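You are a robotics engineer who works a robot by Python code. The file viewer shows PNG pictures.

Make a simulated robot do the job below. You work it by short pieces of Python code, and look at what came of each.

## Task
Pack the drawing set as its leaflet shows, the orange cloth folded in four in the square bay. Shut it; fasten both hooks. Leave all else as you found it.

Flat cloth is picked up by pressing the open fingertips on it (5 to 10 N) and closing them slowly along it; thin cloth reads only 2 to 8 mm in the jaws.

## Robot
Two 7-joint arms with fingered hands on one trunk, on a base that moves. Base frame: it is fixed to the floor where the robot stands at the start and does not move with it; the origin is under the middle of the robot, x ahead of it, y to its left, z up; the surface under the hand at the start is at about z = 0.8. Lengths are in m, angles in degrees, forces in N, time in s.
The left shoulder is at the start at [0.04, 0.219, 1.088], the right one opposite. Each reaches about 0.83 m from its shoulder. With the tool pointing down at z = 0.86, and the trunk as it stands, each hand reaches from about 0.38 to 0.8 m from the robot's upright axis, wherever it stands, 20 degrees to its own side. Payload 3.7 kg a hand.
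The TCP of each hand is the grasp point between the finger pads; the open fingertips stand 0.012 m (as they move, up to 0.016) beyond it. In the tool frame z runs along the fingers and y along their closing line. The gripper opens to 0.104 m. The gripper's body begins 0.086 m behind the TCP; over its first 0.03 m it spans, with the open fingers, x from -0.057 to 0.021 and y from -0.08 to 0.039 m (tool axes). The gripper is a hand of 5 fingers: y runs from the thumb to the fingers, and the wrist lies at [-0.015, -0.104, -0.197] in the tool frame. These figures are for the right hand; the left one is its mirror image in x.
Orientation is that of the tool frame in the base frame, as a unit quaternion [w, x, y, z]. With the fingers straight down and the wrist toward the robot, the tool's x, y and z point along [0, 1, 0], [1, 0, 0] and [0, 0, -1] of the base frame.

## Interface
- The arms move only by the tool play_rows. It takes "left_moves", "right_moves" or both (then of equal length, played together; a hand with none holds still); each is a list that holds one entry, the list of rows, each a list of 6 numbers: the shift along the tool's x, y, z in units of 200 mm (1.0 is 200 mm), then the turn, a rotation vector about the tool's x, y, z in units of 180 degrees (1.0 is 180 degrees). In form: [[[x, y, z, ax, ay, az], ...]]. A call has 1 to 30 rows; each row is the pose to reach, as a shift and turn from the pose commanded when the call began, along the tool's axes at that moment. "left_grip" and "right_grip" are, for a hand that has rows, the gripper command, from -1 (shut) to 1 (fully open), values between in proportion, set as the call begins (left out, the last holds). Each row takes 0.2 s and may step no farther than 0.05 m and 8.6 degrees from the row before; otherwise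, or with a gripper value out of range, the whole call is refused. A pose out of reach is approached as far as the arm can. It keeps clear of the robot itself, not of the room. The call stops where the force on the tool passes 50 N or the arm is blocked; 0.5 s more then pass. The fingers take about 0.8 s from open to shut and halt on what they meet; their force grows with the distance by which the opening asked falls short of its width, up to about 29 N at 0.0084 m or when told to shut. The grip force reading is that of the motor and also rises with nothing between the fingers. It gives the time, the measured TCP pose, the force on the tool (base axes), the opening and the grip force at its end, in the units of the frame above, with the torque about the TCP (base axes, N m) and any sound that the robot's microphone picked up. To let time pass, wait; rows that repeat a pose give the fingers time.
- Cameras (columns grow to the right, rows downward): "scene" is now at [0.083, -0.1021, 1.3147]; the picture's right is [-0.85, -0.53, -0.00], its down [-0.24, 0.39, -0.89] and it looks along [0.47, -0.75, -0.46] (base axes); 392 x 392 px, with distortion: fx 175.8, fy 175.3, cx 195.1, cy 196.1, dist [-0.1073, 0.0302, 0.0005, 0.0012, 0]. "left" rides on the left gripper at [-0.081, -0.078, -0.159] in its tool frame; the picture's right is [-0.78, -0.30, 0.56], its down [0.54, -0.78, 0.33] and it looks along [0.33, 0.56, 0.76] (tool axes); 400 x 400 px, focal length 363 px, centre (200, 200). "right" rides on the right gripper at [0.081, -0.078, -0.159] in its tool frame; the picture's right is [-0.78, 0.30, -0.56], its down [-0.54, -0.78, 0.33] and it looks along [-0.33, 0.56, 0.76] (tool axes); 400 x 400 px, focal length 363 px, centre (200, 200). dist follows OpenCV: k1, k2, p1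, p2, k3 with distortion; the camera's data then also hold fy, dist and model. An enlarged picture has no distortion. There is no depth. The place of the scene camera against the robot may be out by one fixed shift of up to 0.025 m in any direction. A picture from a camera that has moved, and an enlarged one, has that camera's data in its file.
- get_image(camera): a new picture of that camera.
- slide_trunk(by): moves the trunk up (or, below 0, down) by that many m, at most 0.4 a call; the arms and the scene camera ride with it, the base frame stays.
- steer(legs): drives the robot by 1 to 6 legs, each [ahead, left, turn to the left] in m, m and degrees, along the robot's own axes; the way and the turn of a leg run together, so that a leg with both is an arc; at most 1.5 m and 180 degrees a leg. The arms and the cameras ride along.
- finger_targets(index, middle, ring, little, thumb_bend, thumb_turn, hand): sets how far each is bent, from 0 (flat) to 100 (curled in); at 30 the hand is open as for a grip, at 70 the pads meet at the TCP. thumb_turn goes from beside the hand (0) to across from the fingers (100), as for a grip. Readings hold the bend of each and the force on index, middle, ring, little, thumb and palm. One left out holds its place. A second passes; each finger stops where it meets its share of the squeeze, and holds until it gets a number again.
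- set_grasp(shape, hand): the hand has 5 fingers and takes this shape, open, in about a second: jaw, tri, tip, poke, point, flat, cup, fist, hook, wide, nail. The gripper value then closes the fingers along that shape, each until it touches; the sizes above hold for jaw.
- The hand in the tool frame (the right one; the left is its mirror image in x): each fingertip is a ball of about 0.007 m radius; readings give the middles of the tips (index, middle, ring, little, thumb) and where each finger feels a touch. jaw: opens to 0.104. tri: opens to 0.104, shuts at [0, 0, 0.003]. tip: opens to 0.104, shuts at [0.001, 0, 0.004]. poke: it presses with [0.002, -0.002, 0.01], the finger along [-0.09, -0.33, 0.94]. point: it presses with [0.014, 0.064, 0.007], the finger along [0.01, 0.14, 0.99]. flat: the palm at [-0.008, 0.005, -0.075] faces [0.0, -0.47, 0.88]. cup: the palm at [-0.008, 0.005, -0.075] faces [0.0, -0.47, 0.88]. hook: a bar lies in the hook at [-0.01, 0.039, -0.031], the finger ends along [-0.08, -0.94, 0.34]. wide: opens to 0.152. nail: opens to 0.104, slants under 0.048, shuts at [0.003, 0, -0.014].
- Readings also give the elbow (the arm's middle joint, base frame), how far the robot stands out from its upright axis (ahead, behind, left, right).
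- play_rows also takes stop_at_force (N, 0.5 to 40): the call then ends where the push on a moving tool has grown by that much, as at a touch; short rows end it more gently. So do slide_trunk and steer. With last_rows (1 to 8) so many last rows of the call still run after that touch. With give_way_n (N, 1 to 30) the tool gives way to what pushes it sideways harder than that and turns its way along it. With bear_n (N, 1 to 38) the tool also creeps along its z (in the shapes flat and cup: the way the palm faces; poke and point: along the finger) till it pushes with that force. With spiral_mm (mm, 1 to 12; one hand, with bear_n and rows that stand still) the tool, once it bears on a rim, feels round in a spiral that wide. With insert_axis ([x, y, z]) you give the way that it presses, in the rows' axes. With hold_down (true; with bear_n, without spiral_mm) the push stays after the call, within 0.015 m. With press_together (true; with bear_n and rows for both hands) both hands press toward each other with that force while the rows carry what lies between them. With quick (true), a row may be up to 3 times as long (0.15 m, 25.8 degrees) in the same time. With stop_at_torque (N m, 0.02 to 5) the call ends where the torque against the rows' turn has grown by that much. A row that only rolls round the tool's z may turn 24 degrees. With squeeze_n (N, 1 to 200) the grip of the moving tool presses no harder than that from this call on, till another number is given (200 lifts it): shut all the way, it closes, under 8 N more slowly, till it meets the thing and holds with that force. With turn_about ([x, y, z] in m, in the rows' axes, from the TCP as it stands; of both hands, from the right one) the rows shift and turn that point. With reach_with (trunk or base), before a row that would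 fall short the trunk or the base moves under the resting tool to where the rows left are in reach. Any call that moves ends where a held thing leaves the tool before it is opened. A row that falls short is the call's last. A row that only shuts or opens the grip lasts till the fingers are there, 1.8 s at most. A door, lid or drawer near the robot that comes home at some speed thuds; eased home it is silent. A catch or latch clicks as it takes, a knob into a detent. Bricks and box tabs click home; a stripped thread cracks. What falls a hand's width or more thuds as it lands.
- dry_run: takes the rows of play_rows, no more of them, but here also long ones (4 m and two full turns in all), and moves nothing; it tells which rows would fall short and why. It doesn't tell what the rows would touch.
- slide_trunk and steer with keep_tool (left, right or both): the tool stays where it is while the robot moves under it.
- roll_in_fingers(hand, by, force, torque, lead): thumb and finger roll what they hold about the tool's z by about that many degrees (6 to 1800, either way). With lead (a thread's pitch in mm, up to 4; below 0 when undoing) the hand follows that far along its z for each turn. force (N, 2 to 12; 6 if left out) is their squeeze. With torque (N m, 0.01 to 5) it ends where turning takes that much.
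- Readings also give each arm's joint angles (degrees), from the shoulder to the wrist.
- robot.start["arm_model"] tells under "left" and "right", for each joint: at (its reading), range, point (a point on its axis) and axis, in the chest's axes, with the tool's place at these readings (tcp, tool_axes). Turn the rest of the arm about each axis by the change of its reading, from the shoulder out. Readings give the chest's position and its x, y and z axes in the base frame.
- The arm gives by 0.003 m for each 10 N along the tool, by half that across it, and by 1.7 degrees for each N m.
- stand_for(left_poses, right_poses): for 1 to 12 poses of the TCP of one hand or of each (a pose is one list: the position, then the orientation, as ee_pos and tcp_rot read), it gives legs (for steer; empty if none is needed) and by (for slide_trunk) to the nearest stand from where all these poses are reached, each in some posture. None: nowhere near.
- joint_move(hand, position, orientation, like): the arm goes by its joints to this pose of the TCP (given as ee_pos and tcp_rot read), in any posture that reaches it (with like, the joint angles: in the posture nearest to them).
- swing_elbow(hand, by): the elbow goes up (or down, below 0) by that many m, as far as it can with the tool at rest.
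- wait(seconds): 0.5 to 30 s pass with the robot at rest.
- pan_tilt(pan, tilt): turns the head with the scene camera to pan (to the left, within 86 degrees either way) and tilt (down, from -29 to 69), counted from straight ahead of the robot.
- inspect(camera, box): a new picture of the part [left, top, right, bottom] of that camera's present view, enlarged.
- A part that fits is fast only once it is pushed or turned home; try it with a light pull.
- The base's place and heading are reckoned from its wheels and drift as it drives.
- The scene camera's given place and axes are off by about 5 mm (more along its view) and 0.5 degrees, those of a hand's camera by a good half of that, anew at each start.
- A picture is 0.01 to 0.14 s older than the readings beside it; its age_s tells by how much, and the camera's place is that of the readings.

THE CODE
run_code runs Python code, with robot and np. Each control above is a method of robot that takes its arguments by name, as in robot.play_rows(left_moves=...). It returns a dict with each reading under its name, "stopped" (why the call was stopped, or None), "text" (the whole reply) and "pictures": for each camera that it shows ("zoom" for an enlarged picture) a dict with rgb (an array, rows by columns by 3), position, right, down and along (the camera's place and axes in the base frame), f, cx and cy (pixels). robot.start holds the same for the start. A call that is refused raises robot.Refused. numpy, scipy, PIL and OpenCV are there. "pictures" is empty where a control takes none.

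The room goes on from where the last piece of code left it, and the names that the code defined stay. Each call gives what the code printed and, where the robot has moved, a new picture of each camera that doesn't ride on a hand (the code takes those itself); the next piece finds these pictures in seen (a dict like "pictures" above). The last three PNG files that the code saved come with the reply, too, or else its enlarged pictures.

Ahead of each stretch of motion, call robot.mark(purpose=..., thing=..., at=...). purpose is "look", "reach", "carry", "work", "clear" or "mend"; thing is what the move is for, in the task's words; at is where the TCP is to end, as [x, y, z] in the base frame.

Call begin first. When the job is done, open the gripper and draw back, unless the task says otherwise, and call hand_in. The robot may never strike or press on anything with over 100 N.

Request:
begin()

```text
The code runs in /workdir/runs/start0.
t: 0.0
left_ee_pos: [0.4259, -0.0293, 1.1759]
left_tcp_rot: [0.0, 0.706, 0.708, -0.001]
left_wrist_force: [-0.5, 0.5, 1.5]
left_wrist_torque: [-0.03, 0.0, 0.04]
left_grip_width: 0.1036
left_grasp_force: 0.1
left_shape: jaw
left_bend: [30.0, 30.0, 30.0, 30.0, 30.0, 97.0]
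left_finger forces: [0.0, 0.1, 0.0, 0.1, 0.0, 0.0]
left_fingertips: [[-0.0049, 0.058, 0.0034], [0.0113, 0.0593, 0.0038], [0.0281, 0.0594, 0.0], [0.0434, 0.0575, -0.0188], [0.0, -0.0598, 0.0023]]
left_joint angles: [116.5, 8.3, -65.1, 89.3, 78.4, -112.8, 76.4]
left_elbow: [0.3203, 0.2462, 1.2357]
right_ee_pos: [0.3569, -0.4313, 1.2077]
right_tcp_rot: [-0.001, 0.707, 0.707, -0.001]
right_wrist_force: [0.9, 0.0, 0.7]
right_wrist_torque: [-0.01, 0.02, 0.0]
right_grip_width: 0.1036
right_grasp_force: 0.2
right_shape: jaw
right_bend: [30.0, 30.0, 30.0, 30.0, 30.0, 97.0]
right_finger forces: [0.0, 0.0, 0.0, 0.0, 0.0, 0.0]
right_fingertips: [[0.0061, 0.058, 0.0024], [-0.0105, 0.059, 0.0035], [-0.0276, 0.0586, 0.0003], [-0.0429, 0.0568, -0.0188], [0.0002, -0.0594, 0.0022]]
right_joint angles: [123.2, 73.7, -61.2, 94.5, 90.9, -115.3, 20.7]
right_elbow: [0.1213, -0.5214, 1.1539]
trunk travel left (down, up): [-0.325, 0.146]
robot x, y, heading: [-0.0001, -0.0023, -0.2]
stands out: [0.502, 0.387, 0.312, 0.586]
chest position: [0.0008, -0.003, 1.0869]
chest axes: [[1.0, 0.0, -0.0011], [0.0, 1.0, 0.0021], [0.0011, -0.0021, 1.0]]
head pan, tilt: [-58.2, 27.3]
at 0 s; pictures: scene
```

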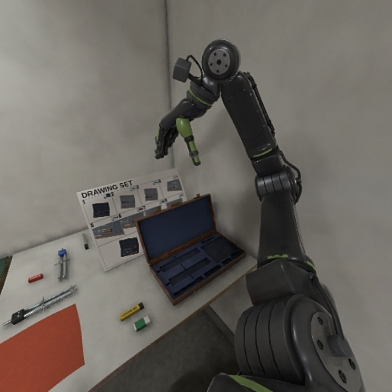

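```python
import json, os
print(os.getcwd())
s=robot.start
for k,v in s.items():
    if k not in('pictures','text'): print(k, v)
for k,p in s['pictures'].items():
    print(k,{a:b for a,b in p.items() if a!='rgb'})
r=robot.inspect(camera='scene',box=[70,165,200,280])
print(r['text'])
r=robot.inspect(camera='scene',box=[125,185,255,315])
r=robot.inspect(camera='scene',box=[0,230,160,390])
```

```text
/workdir/runs/start0
stopped None
t 0.0
left_ee_pos [0.4259, -0.0293, 1.1759]
left_tcp_rot [0.0, 0.706, 0.708, -0.001]
left_wrist_force [-0.5, 0.5, 1.5]
left_wrist_torque [-0.03, 0.0, 0.04]
left_grip_width 0.1036
left_grasp_force 0.1
left_shape jaw
left_bend [30.0, 30.0, 30.0, 30.0, 30.0, 97.0]
left_finger forces [0.0, 0.1, 0.0, 0.1, 0.0, 0.0]
left_fingertips [[-0.0049, 0.058, 0.0034], [0.0113, 0.0593, 0.0038], [0.0281, 0.0594, 0.0], [0.0434, 0.0575, -0.0188], [0.0, -0.0598, 0.0023]]
left_joint angles [116.5, 8.3, -65.1, 89.3, 78.4, -112.8, 76.4]
left_elbow [0.3203, 0.2462, 1.2357]
right_ee_pos [0.3569, -0.4313, 1.2077]
right_tcp_rot [-0.001, 0.707, 0.707, -0.001]
right_wrist_force [0.9, 0.0, 0.7]
right_wrist_torque [-0.01, 0.02, 0.0]
right_grip_width 0.1036
right_grasp_force 0.2
right_shape jaw
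right_bend [30.0, 30.0, 30.0, 30.0, 30.0, 97.0]
right_finger forces [0.0, 0.0, 0.0, 0.0, 0.0, 0.0]
right_fingertips [[0.0061, 0.058, 0.0024], [-0.0105, 0.059, 0.0035], [-0.0276, 0.0586, 0.0003], [-0.0429, 0.0568, -0.0188], [0.0002, -0.0594, 0.0022]]
right_joint angles [123.2, 73.7, -61.2, 94.5, 90.9, -115.3, 20.7]
right_elbow [0.1213, -0.5214, 1.1539]
trunk travel left (down, up) [-0.325, 0.146]
robot x, y, heading [-0.0001, -0.0023, -0.2]
stands out [0.502, 0.387, 0.312, 0.586]
chest position [0.0008, -0.003, 1.0869]
chest axes [[1.0, 0.0, -0.0011], [0.0, 1.0, 0.0021], [0.0011, -0.0021, 1.0]]
head pan, tilt [-58.2, 27.3]
arm_model {'left': {'at': [116.46, 8.35, -65.11, 89.3, 78.43, -112.76, 76.42], 'range': [[-66.0, 170.0], [-23.0, 147.0], [-147.0, 147.0], [2.0, 144.0], [-164.0, 164.0], [-115.0, 115.0], [-172.0, 172.0]], 'point': [[0.0388, 0.1529, 0.0003], [0.0388, 0.2214, 0.0002], [0.1231, 0.2354, 0.0422], [0.3182, 0.2499, 0.149], [0.3304, 0.1692, 0.1992], [0.3186, -0.009, 0.2873], [0.3517, -0.0091, 0.2434]], 'axis': [[0.0, -1.0, 0.0021], [-0.4466, 0.0019, 0.8947], [-0.8853, -0.1461, -0.4415], [0.4598, -0.4181, -0.7835], [0.0593, 0.8947, -0.4426], [-0.7758, -0.2377, -0.5845], [-0.6022, 0.0024, 0.7984]], 'slides': [False, False, False, False, False, False, False], 'tcp': [0.4231, -0.0246, 0.0901], 'tool_axes': [[-0.001, 1.0, -0.0038], [1.0, 0.001, 0.0005], [0.0005, -0.0038, -1.0]]}, 'right': {'at': [123.24, 73.69, -61.15, 94.48, 90.9, -115.26, 20.68], 'range': [[-66.0, 170.0], [-23.0, 147.0], [-147.0, 147.0], [2.0, 144.0], [-164.0, 164.0], [-115.0, 115.0], [-172.0, 172.0]], 'point': [[0.0388, -0.1483, 0.0009], [0.0388, -0.2168, 0.0011], [0.0611, -0.3081, 0.016], [0.122, -0.5162, 0.0679], [0.1666, -0.5048, 0.152], [0.2498, -0.4407, 0.3211], [0.2829, -0.4408, 0.2772]], 'axis':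 [[0.0, -1.0, 0.0021], [0.549, -0.0018, -0.8358], [0.2347, -0.9594, 0.1562], [-0.8679, -0.1345, 0.4781], [0.4181, 0.322, 0.8494], [0.2818, -0.9349, 0.2157], [0.6027, -0.0025, -0.798]], 'slides': [False, False, False, False, False, False, False], 'tcp': [0.3544, -0.4263, 0.1239], 'tool_axes': [[0.0, 1.0, -0.0031], [1.0, 0.0, 0.001], [0.001, -0.0031, -1.0]]}}
scene {'position': array([ 0.083 , -0.1021,  1.3147]), 'right': array([-8.502e-01, -5.264e-01, -2.000e-04]), 'down': array([-0.2423,  0.3916, -0.8876]), 'along': array([ 0.4674, -0.7546, -0.4605]), 'f': 175.8, 'cx': 195.1, 'cy': 196.1, 'fy': 175.3, 'dist': array([-0.1073,  0.0302,  0.0005,  0.0012,  0.    ]), 'model': 'radial', 'age_s': 0.017}
right {'position': array([ 0.2786, -0.3489,  1.3683]), 'right': array([ 0.2954, -0.776 ,  0.5573]), 'down': array([-0.7768, -0.5347, -0.3327]), 'along': array([ 0.5561, -0.3345, -0.7607]), 'f': 363.0, 'cx': 200.0, 'cy': 200.0, 'age_s': 0.03}
left {'position': array([ 0.3472, -0.1106,  1.3349]), 'right': array([-0.2981, -0.775 , -0.5571]), 'down': array([-0.7782,  0.5353, -0.3283]), 'along': array([ 0.5527,  0.3357, -0.7627]), 'f': 363.0, 'cx': 200.0, 'cy': 200.0, 'age_s': 0.042}
2.80 times; it has an f, cx and cy of its own
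at 0 s; pictures: 002_zoom.png, 003_zoom.png, 004_zoom.png
```

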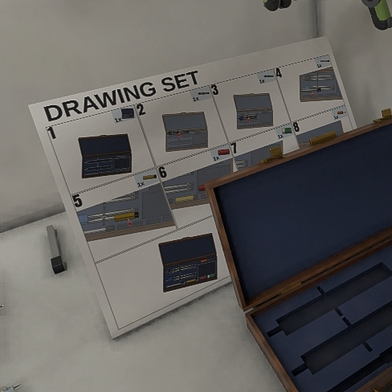

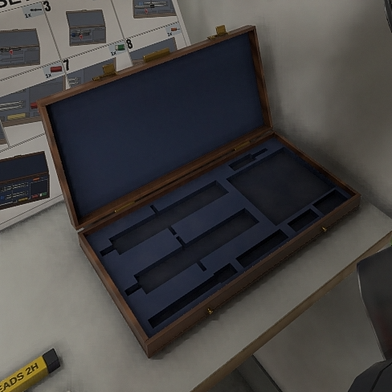

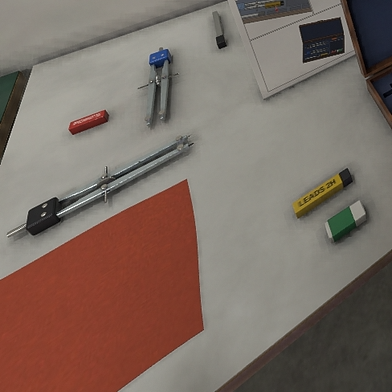

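```python
from PIL import Image
import cv2
def save(p,name,scale=1):
    im=Image.fromarray(p['rgb'] if isinstance(p,dict) else p)
    if scale!=1: im=im.resize((int(im.width*scale),int(im.height*scale)),Image.LANCZOS)
    im.save(name)
a=robot.get_image(camera='left')['pictures']['left']
b=robot.get_image(camera='right')['pictures']['right']
save(a,'l.png',2);save(b,'r.png',2)
save(s['pictures']['scene'],'s.png',2.5)
```

```text
at 0 s; pictures: l.png, r.png, s.png
```

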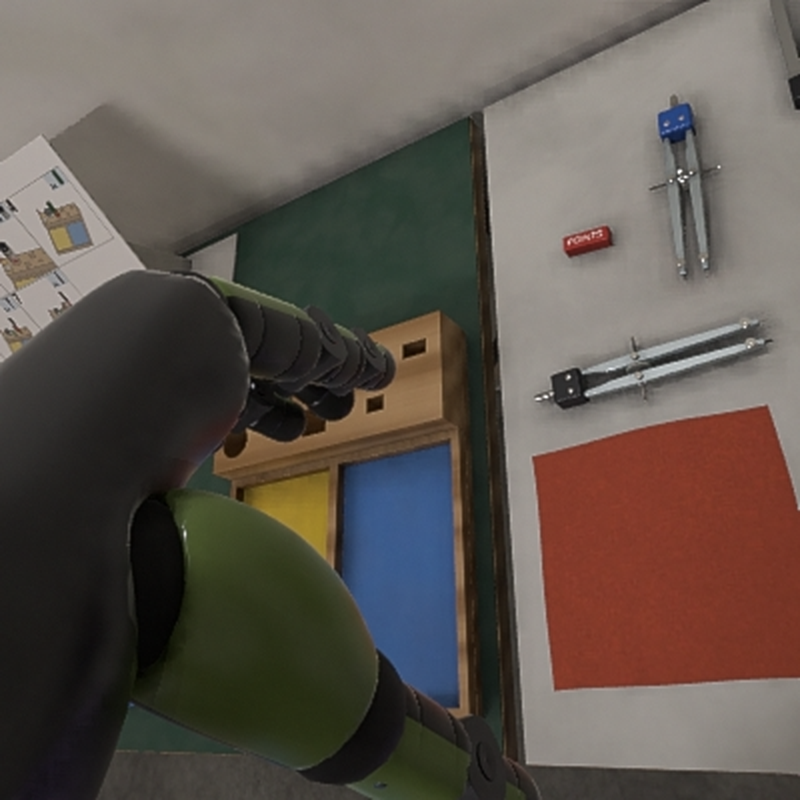

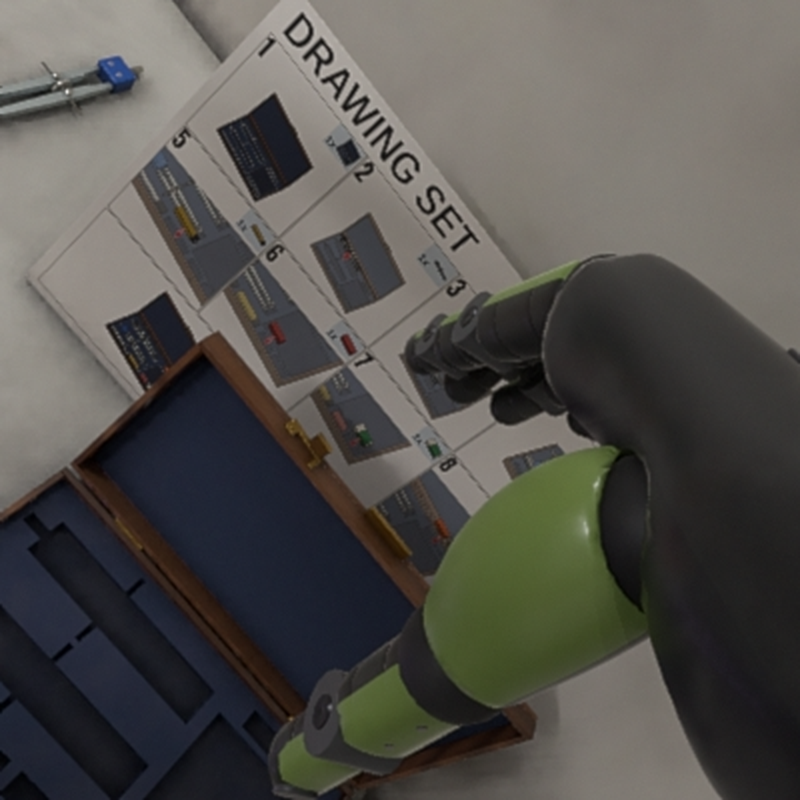

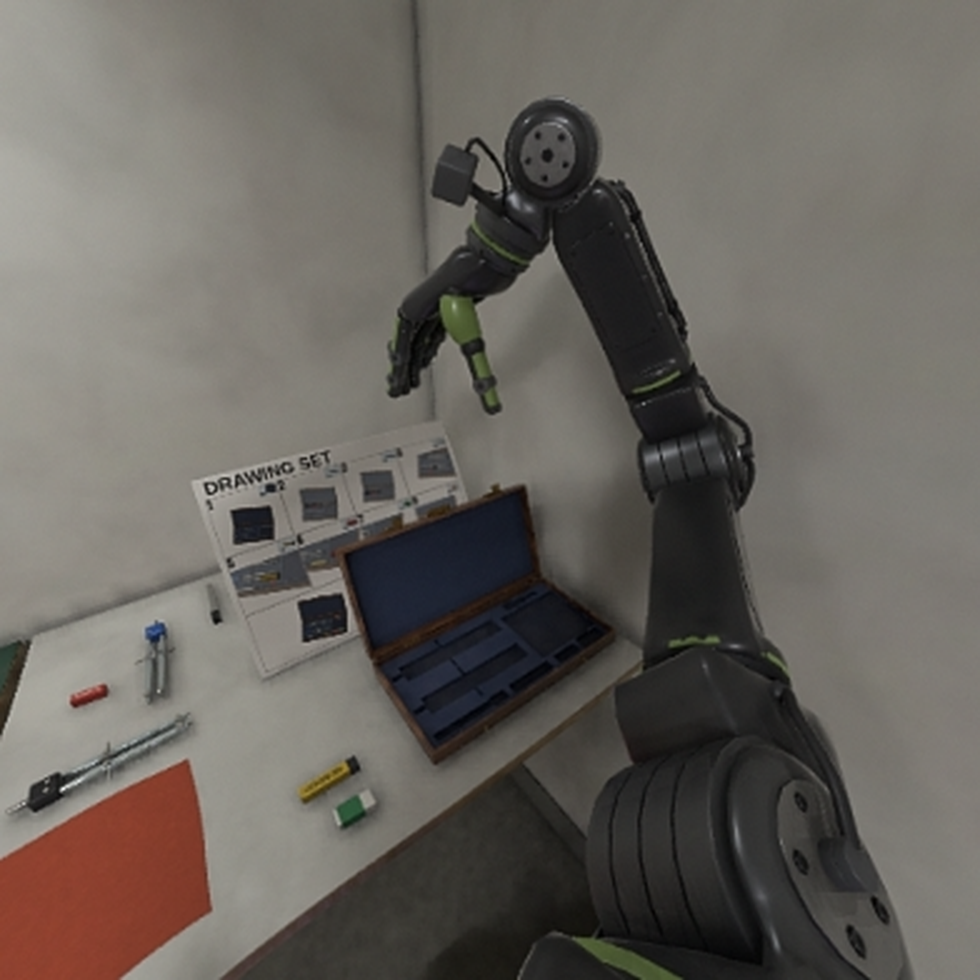

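```python
def zoom(cam,box,name=None,scale=2,rot=0):
    p=robot.inspect(camera=cam,box=[int(round(x)) for x in box])['pictures']['zoom']
    if name:
        im=Image.fromarray(p['rgb'])
        im=im.resize((int(im.width*scale),int(im.height*scale)),Image.LANCZOS)
        if rot: im=im.rotate(rot,Image.BICUBIC,expand=True)
        im.save(name)
    return p
zoom('right',[95,15,185,105],'a.png',2,48)
zoom('right',[150,85,235,170],'b.png',2,48)
zoom('right',[60,65,150,155],'c.png',2,48)
```

```text
at 0 s; pictures: a.png, b.png, c.png
```

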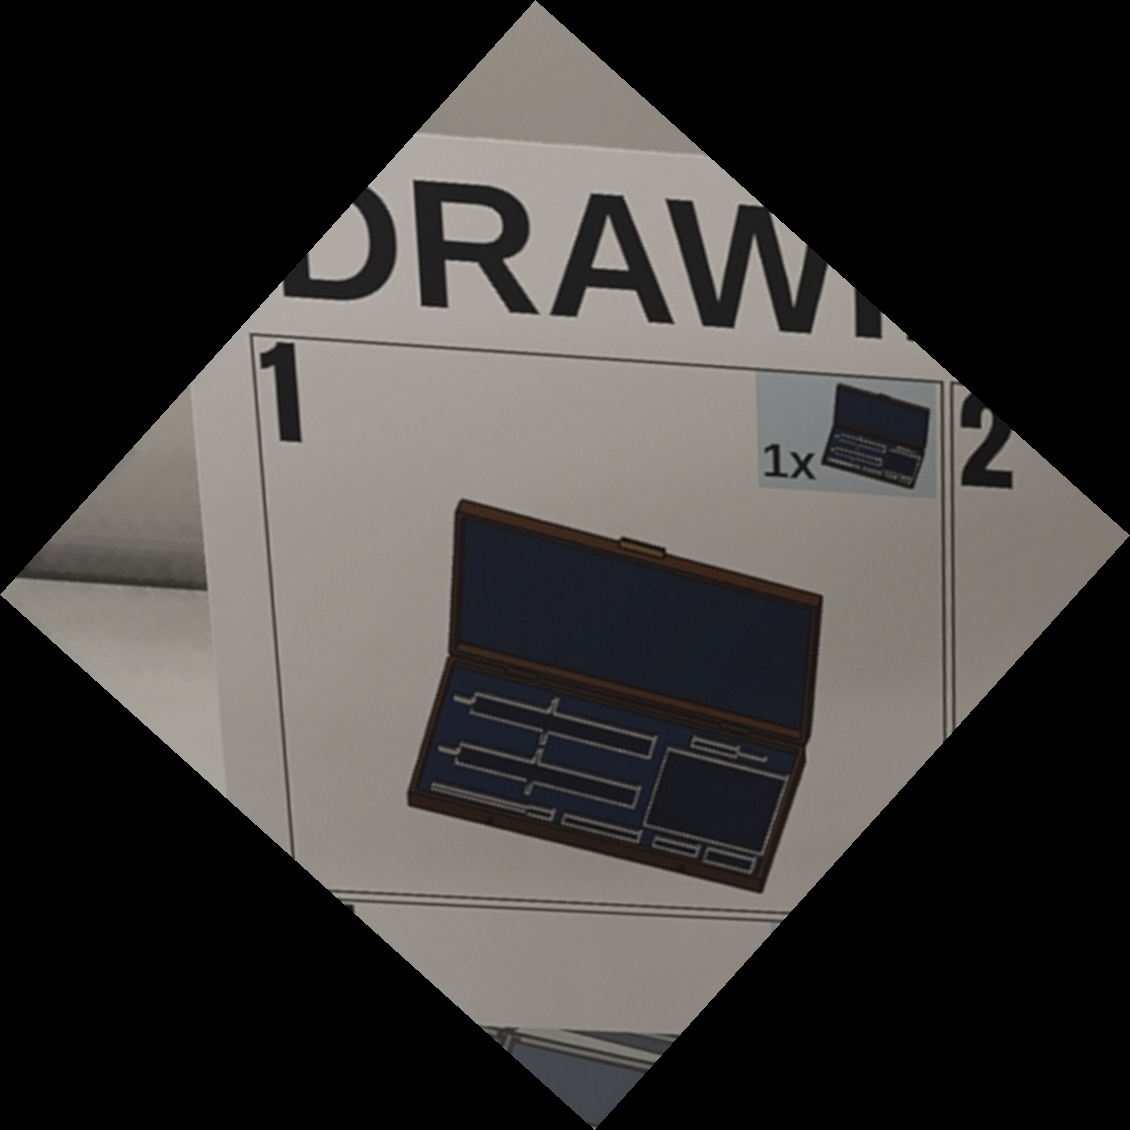

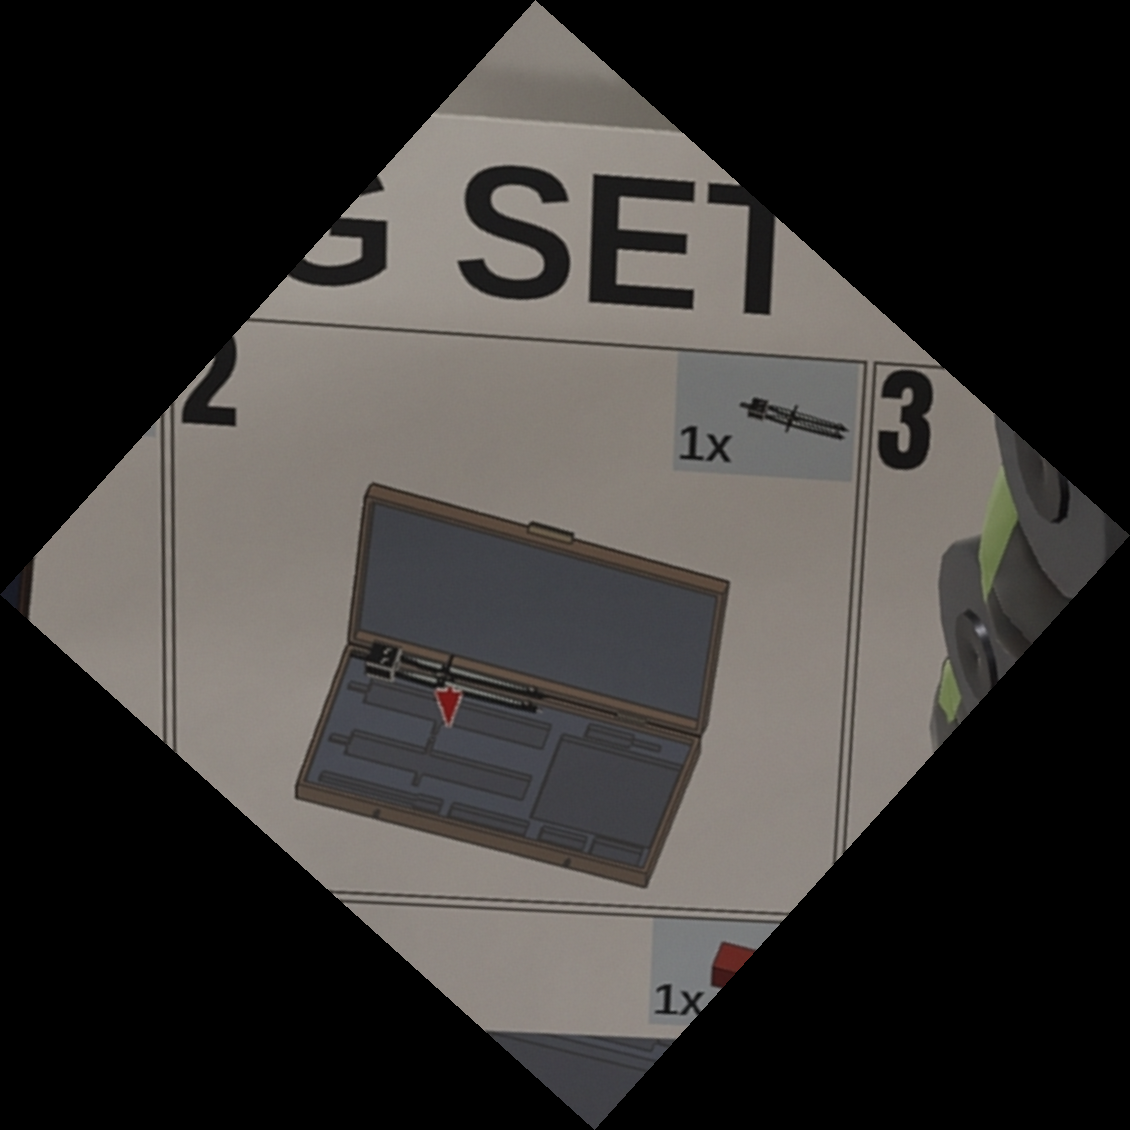

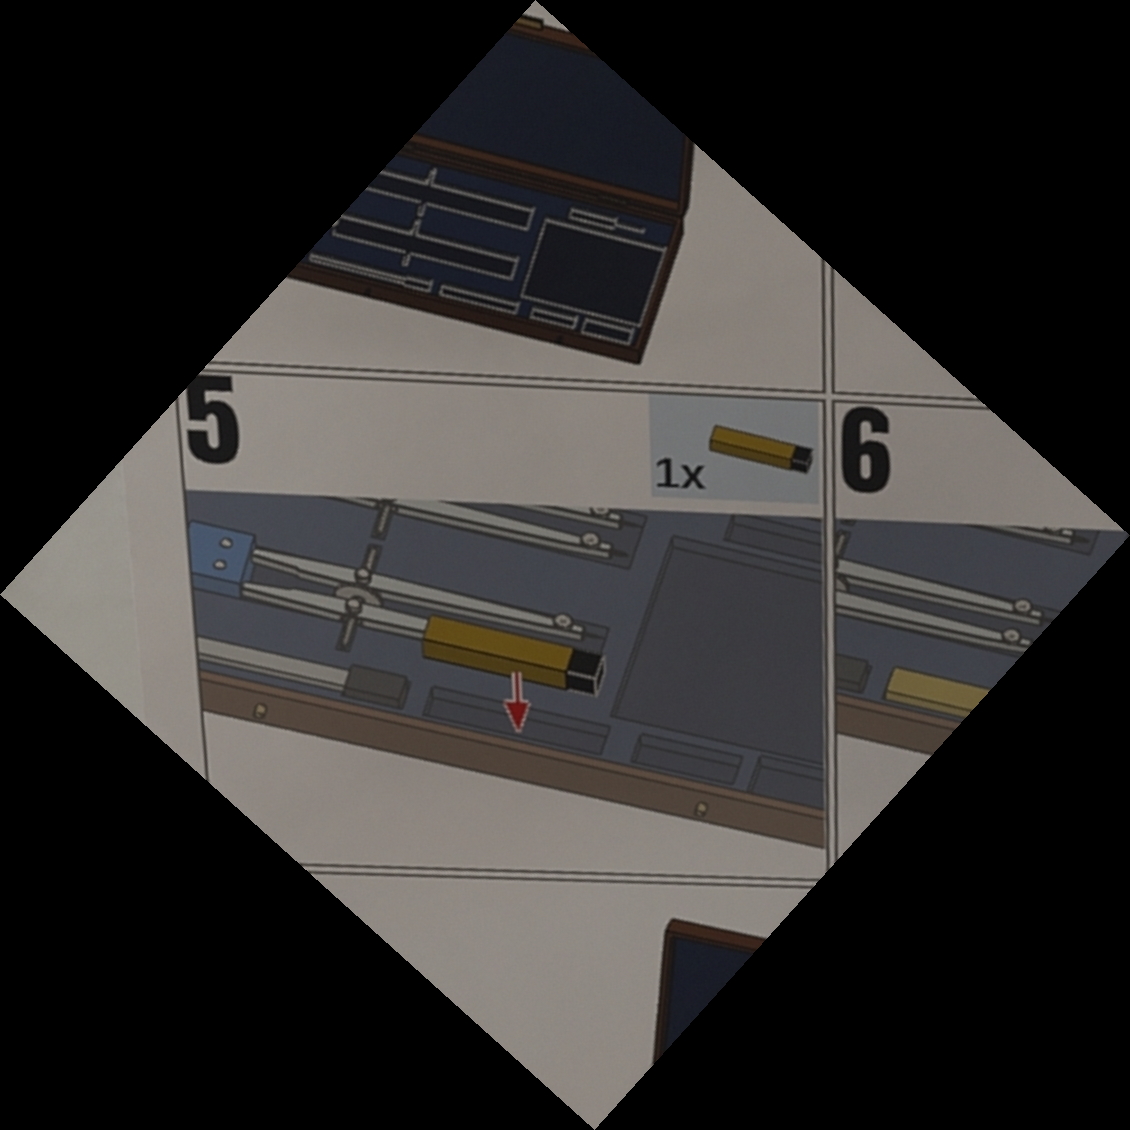

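```python
zoom('right',[105,120,185,200],'a.png',2,48)
zoom('right',[150,170,230,250],'b.png',2,48)
zoom('right',[175,215,255,295],'c.png',2,48)
```

```text
at 0 s; pictures: a.png, b.png, c.png
```

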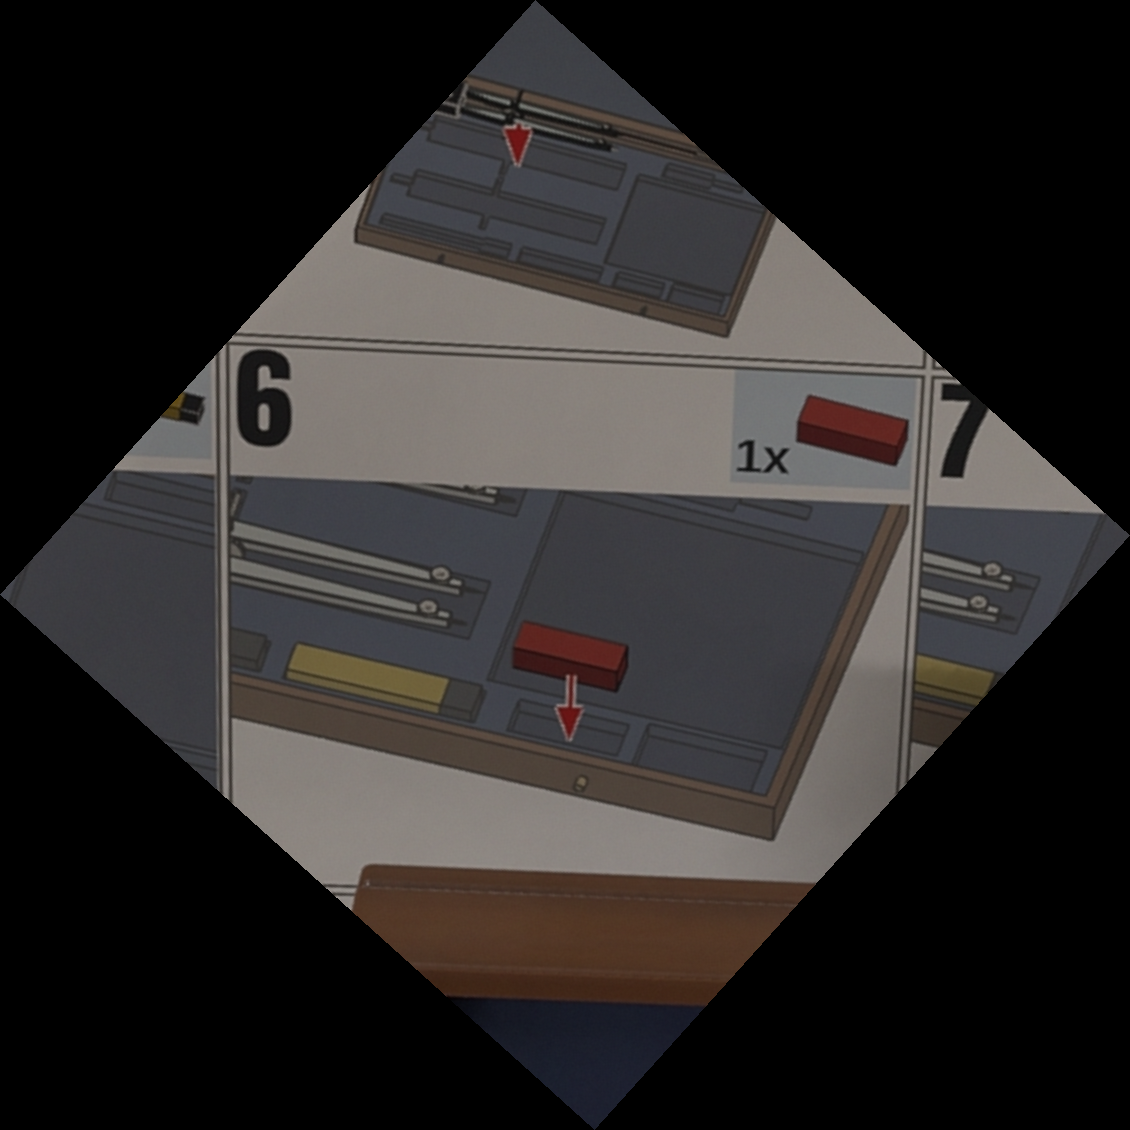

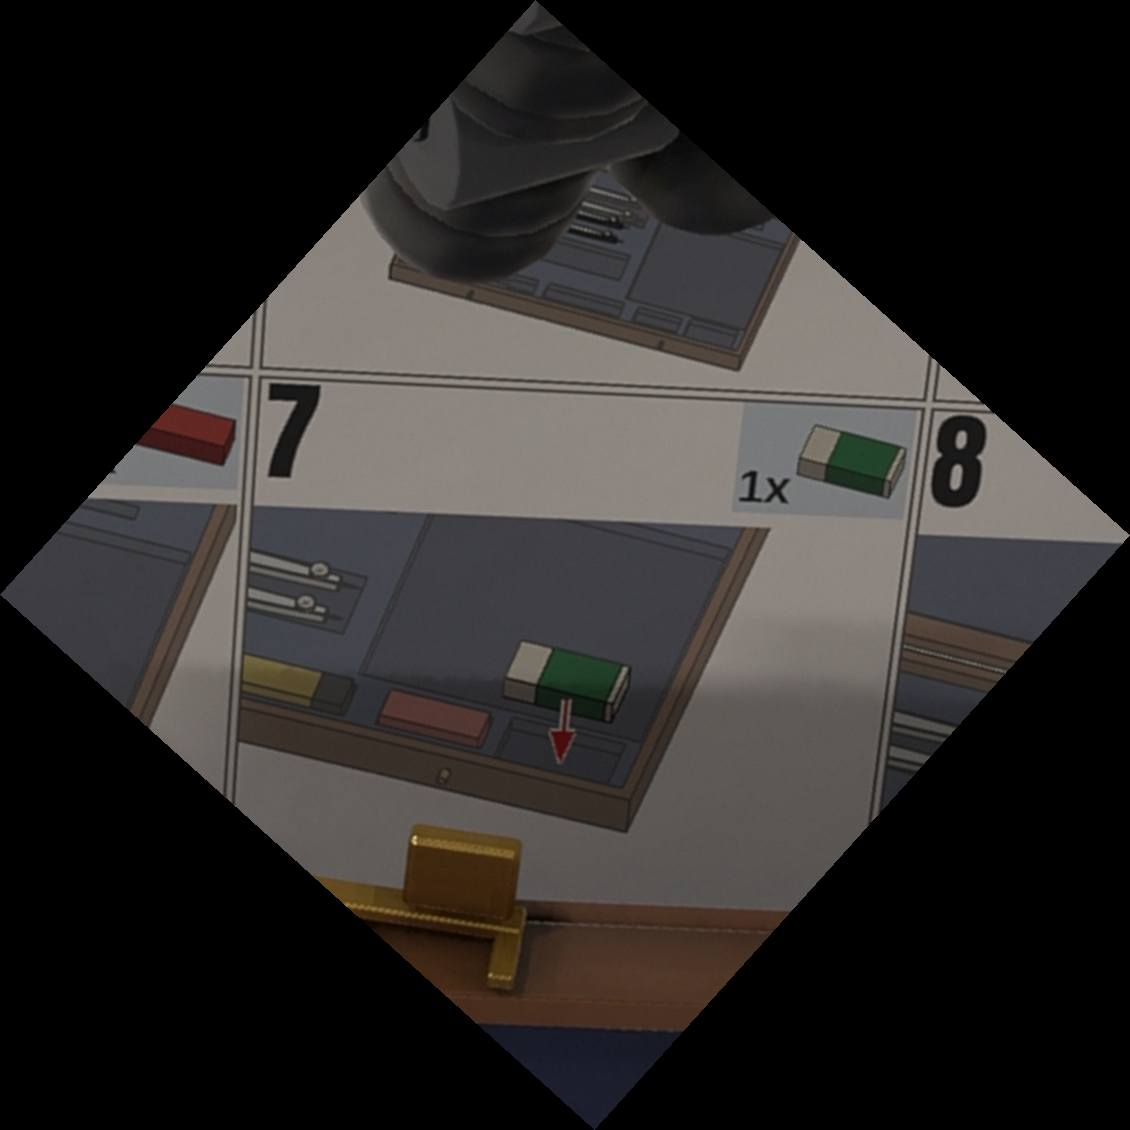

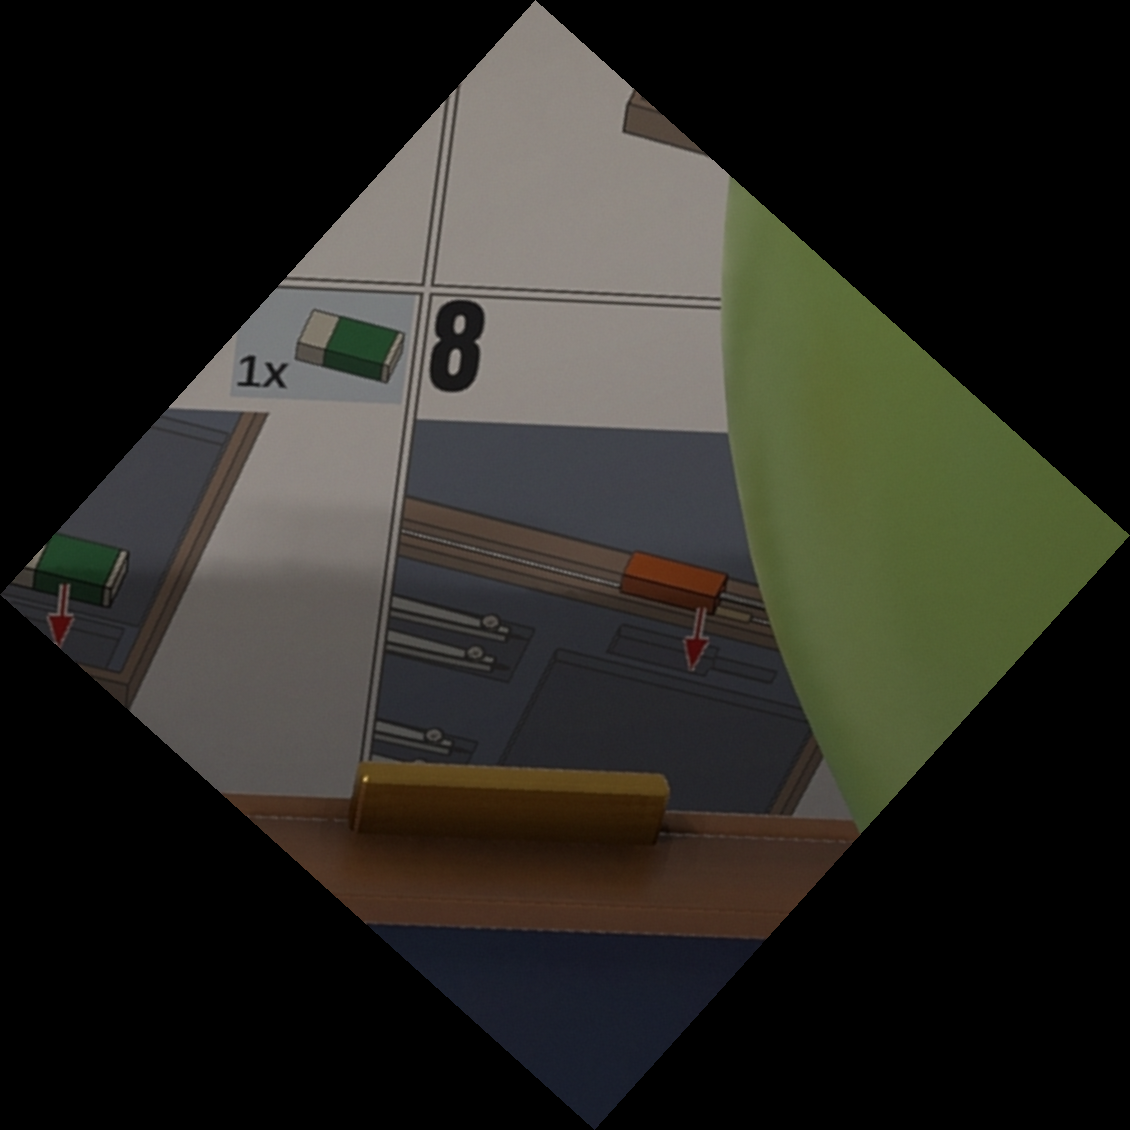

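```python
zoom('scene',[108,180,168,215],'a.png',2.5)
zoom('scene',[135,165,195,215],'b.png',2.5)
zoom('scene',[105,225,155,270],'c.png',2.5)
```

```text
at 0 s; pictures: a.png, b.png, c.png
```

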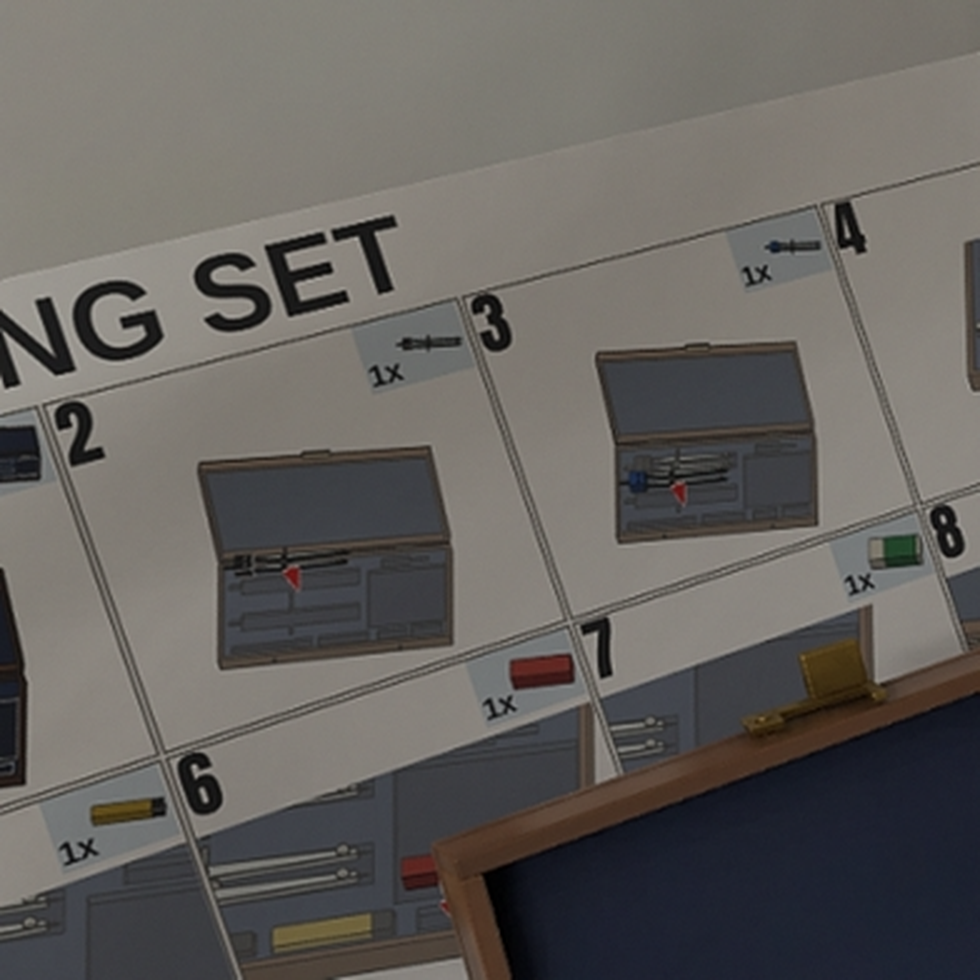

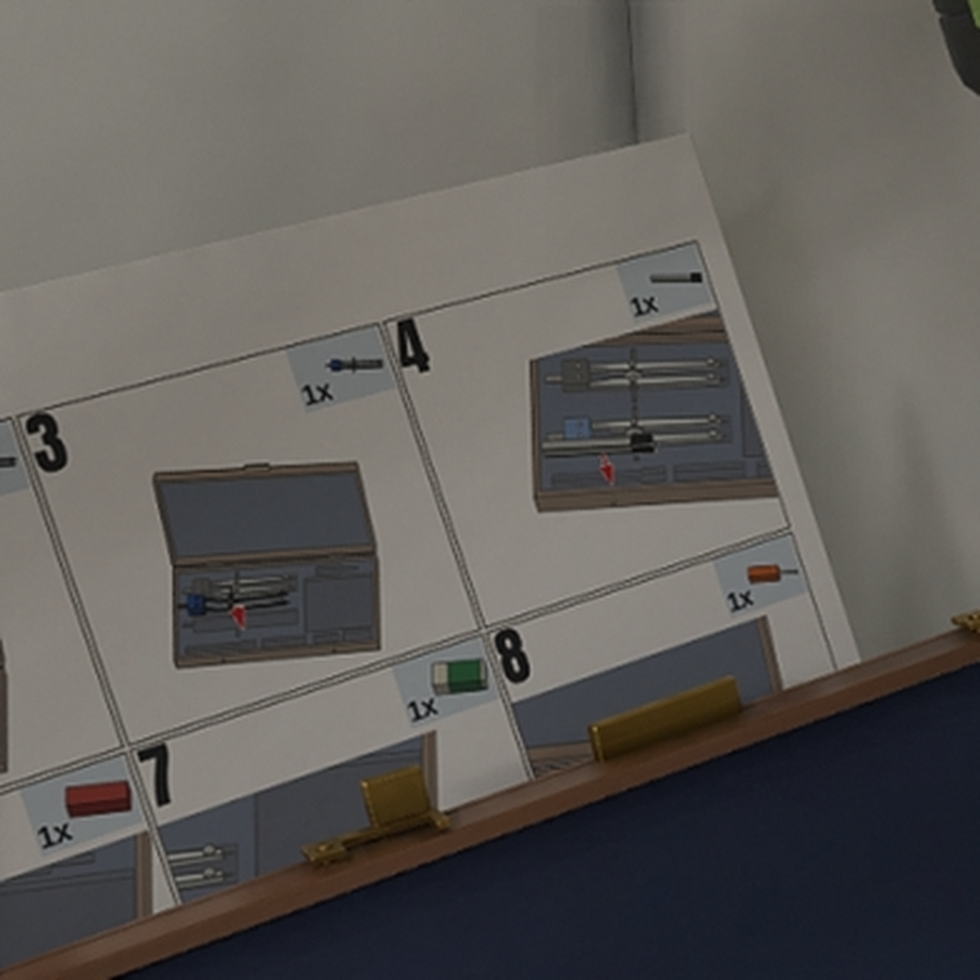

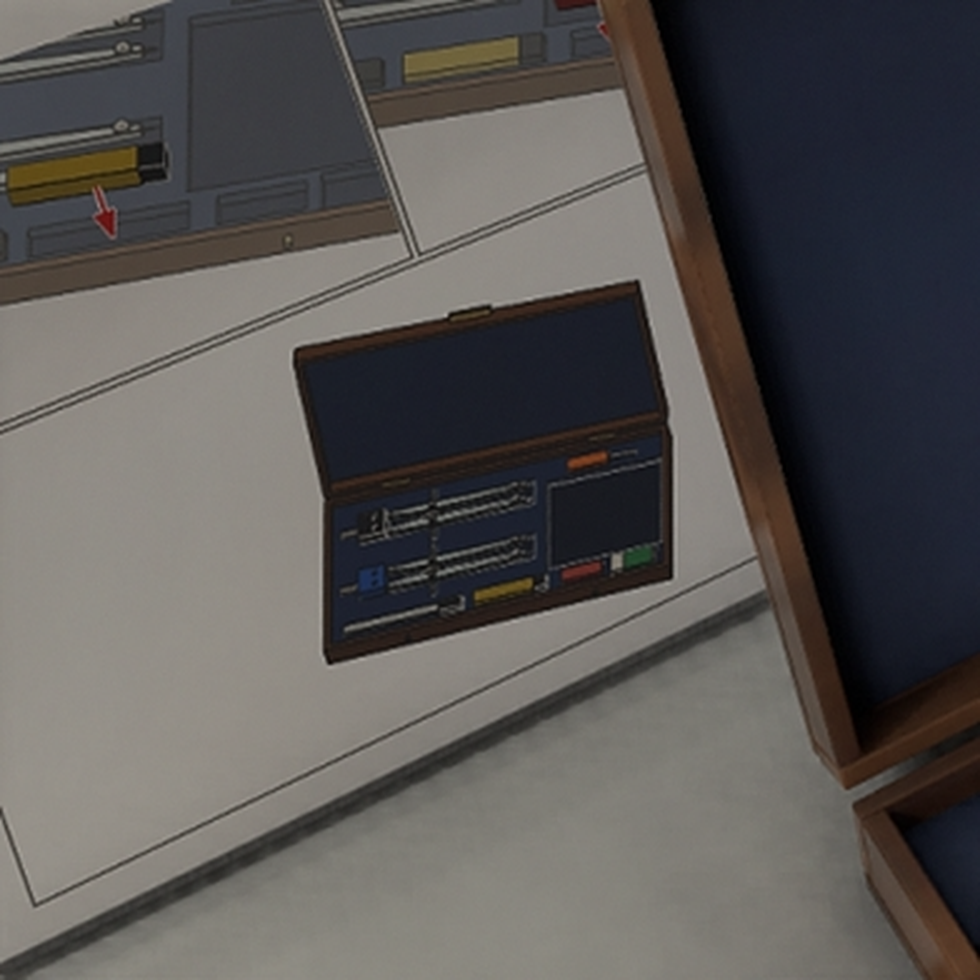

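```python
P0=dict(scene=s['pictures']['scene'],left=a,right=b)
# keep high-res tiles of the present views for later triangulation
def tiles(cam,boxes):
    return [zoom(cam,bx) for bx in boxes]
T0=tiles('scene',[[125,185,255,315],[0,230,110,340],[90,260,190,360],[130,230,200,300],[180,210,250,280],[130,185,220,275]])
T0r=tiles('right',[[0,160,160,320],[0,240,160,400],[120,180,280,340],[120,240,280,400],[0,0,120,120]])
T0l=tiles('left',[[260,20,400,160],[260,130,400,270],[250,190,400,350],[330,0,400,70]])
robot.mark(purpose='look',thing='drawing set',at=[0.3569,-0.4313,1.2077])
r=robot.pan_tilt(pan=-18,tilt=45)
p=robot.get_image(camera='scene')['pictures']['scene']
save(p,'s.png',2.5)
print({k:v for k,v in p.items() if k!='rgb'})
```

```text
{'position': array([ 0.118 , -0.0339,  1.2808]), 'right': array([-0.3077, -0.9515, -0.0017]), 'down': array([-0.6734,  0.219 , -0.7061]), 'along': array([ 0.6722, -0.2161, -0.7081]), 'f': 175.8, 'cx': 195.1, 'cy': 196.1, 'fy': 175.3, 'dist': array([-0.1073,  0.0302,  0.0005,  0.0012,  0.    ]), 'model': 'radial', 'age_s': 0.049}
at 1 s; pictures: scene, s.png
```

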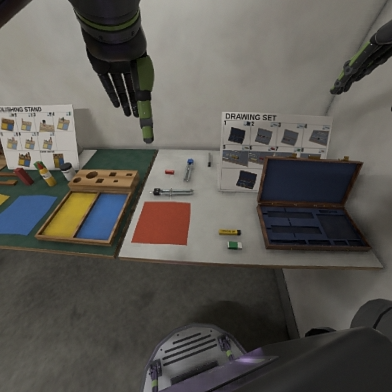

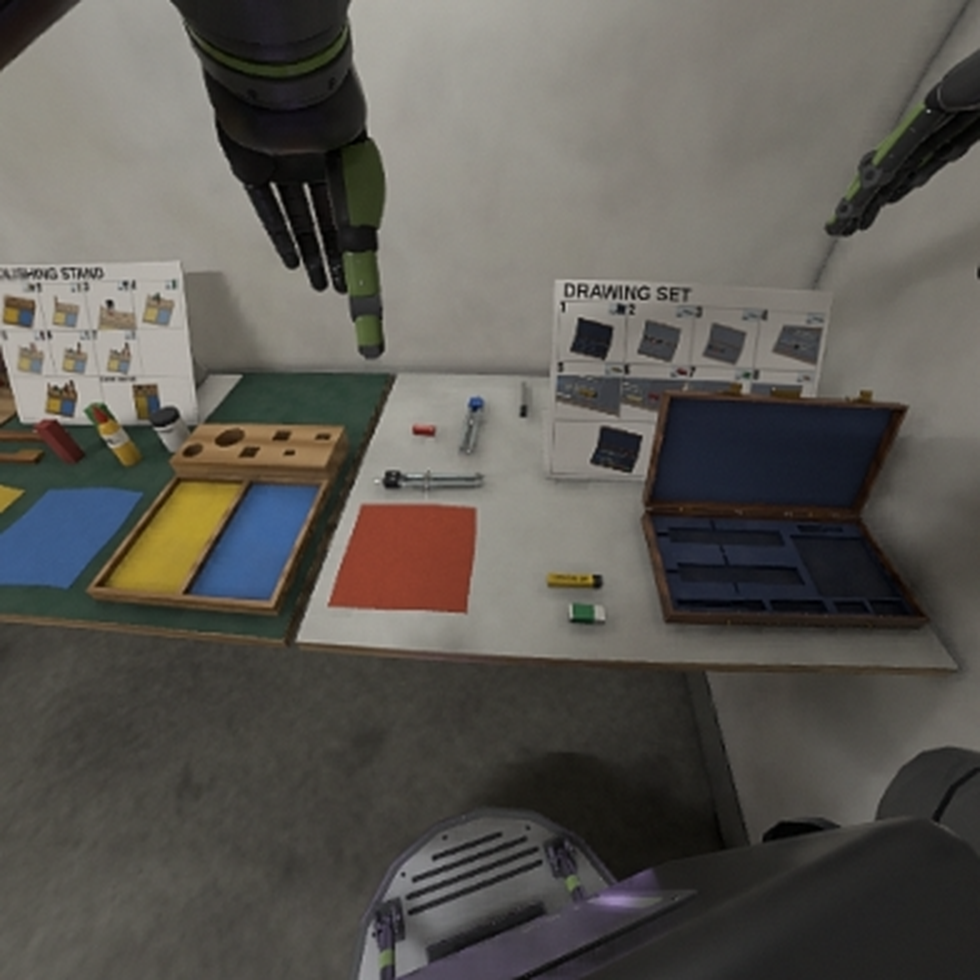

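```python
P1=p
T1=[zoom('scene',[125,140,235,250],'a.png',2.5),zoom('scene',[245,145,385,285],'b.png',2.5),zoom('scene',[0,95,150,260],'c.png',2.5)]
```

```text
at 1 s; pictures: a.png, b.png, c.png
```

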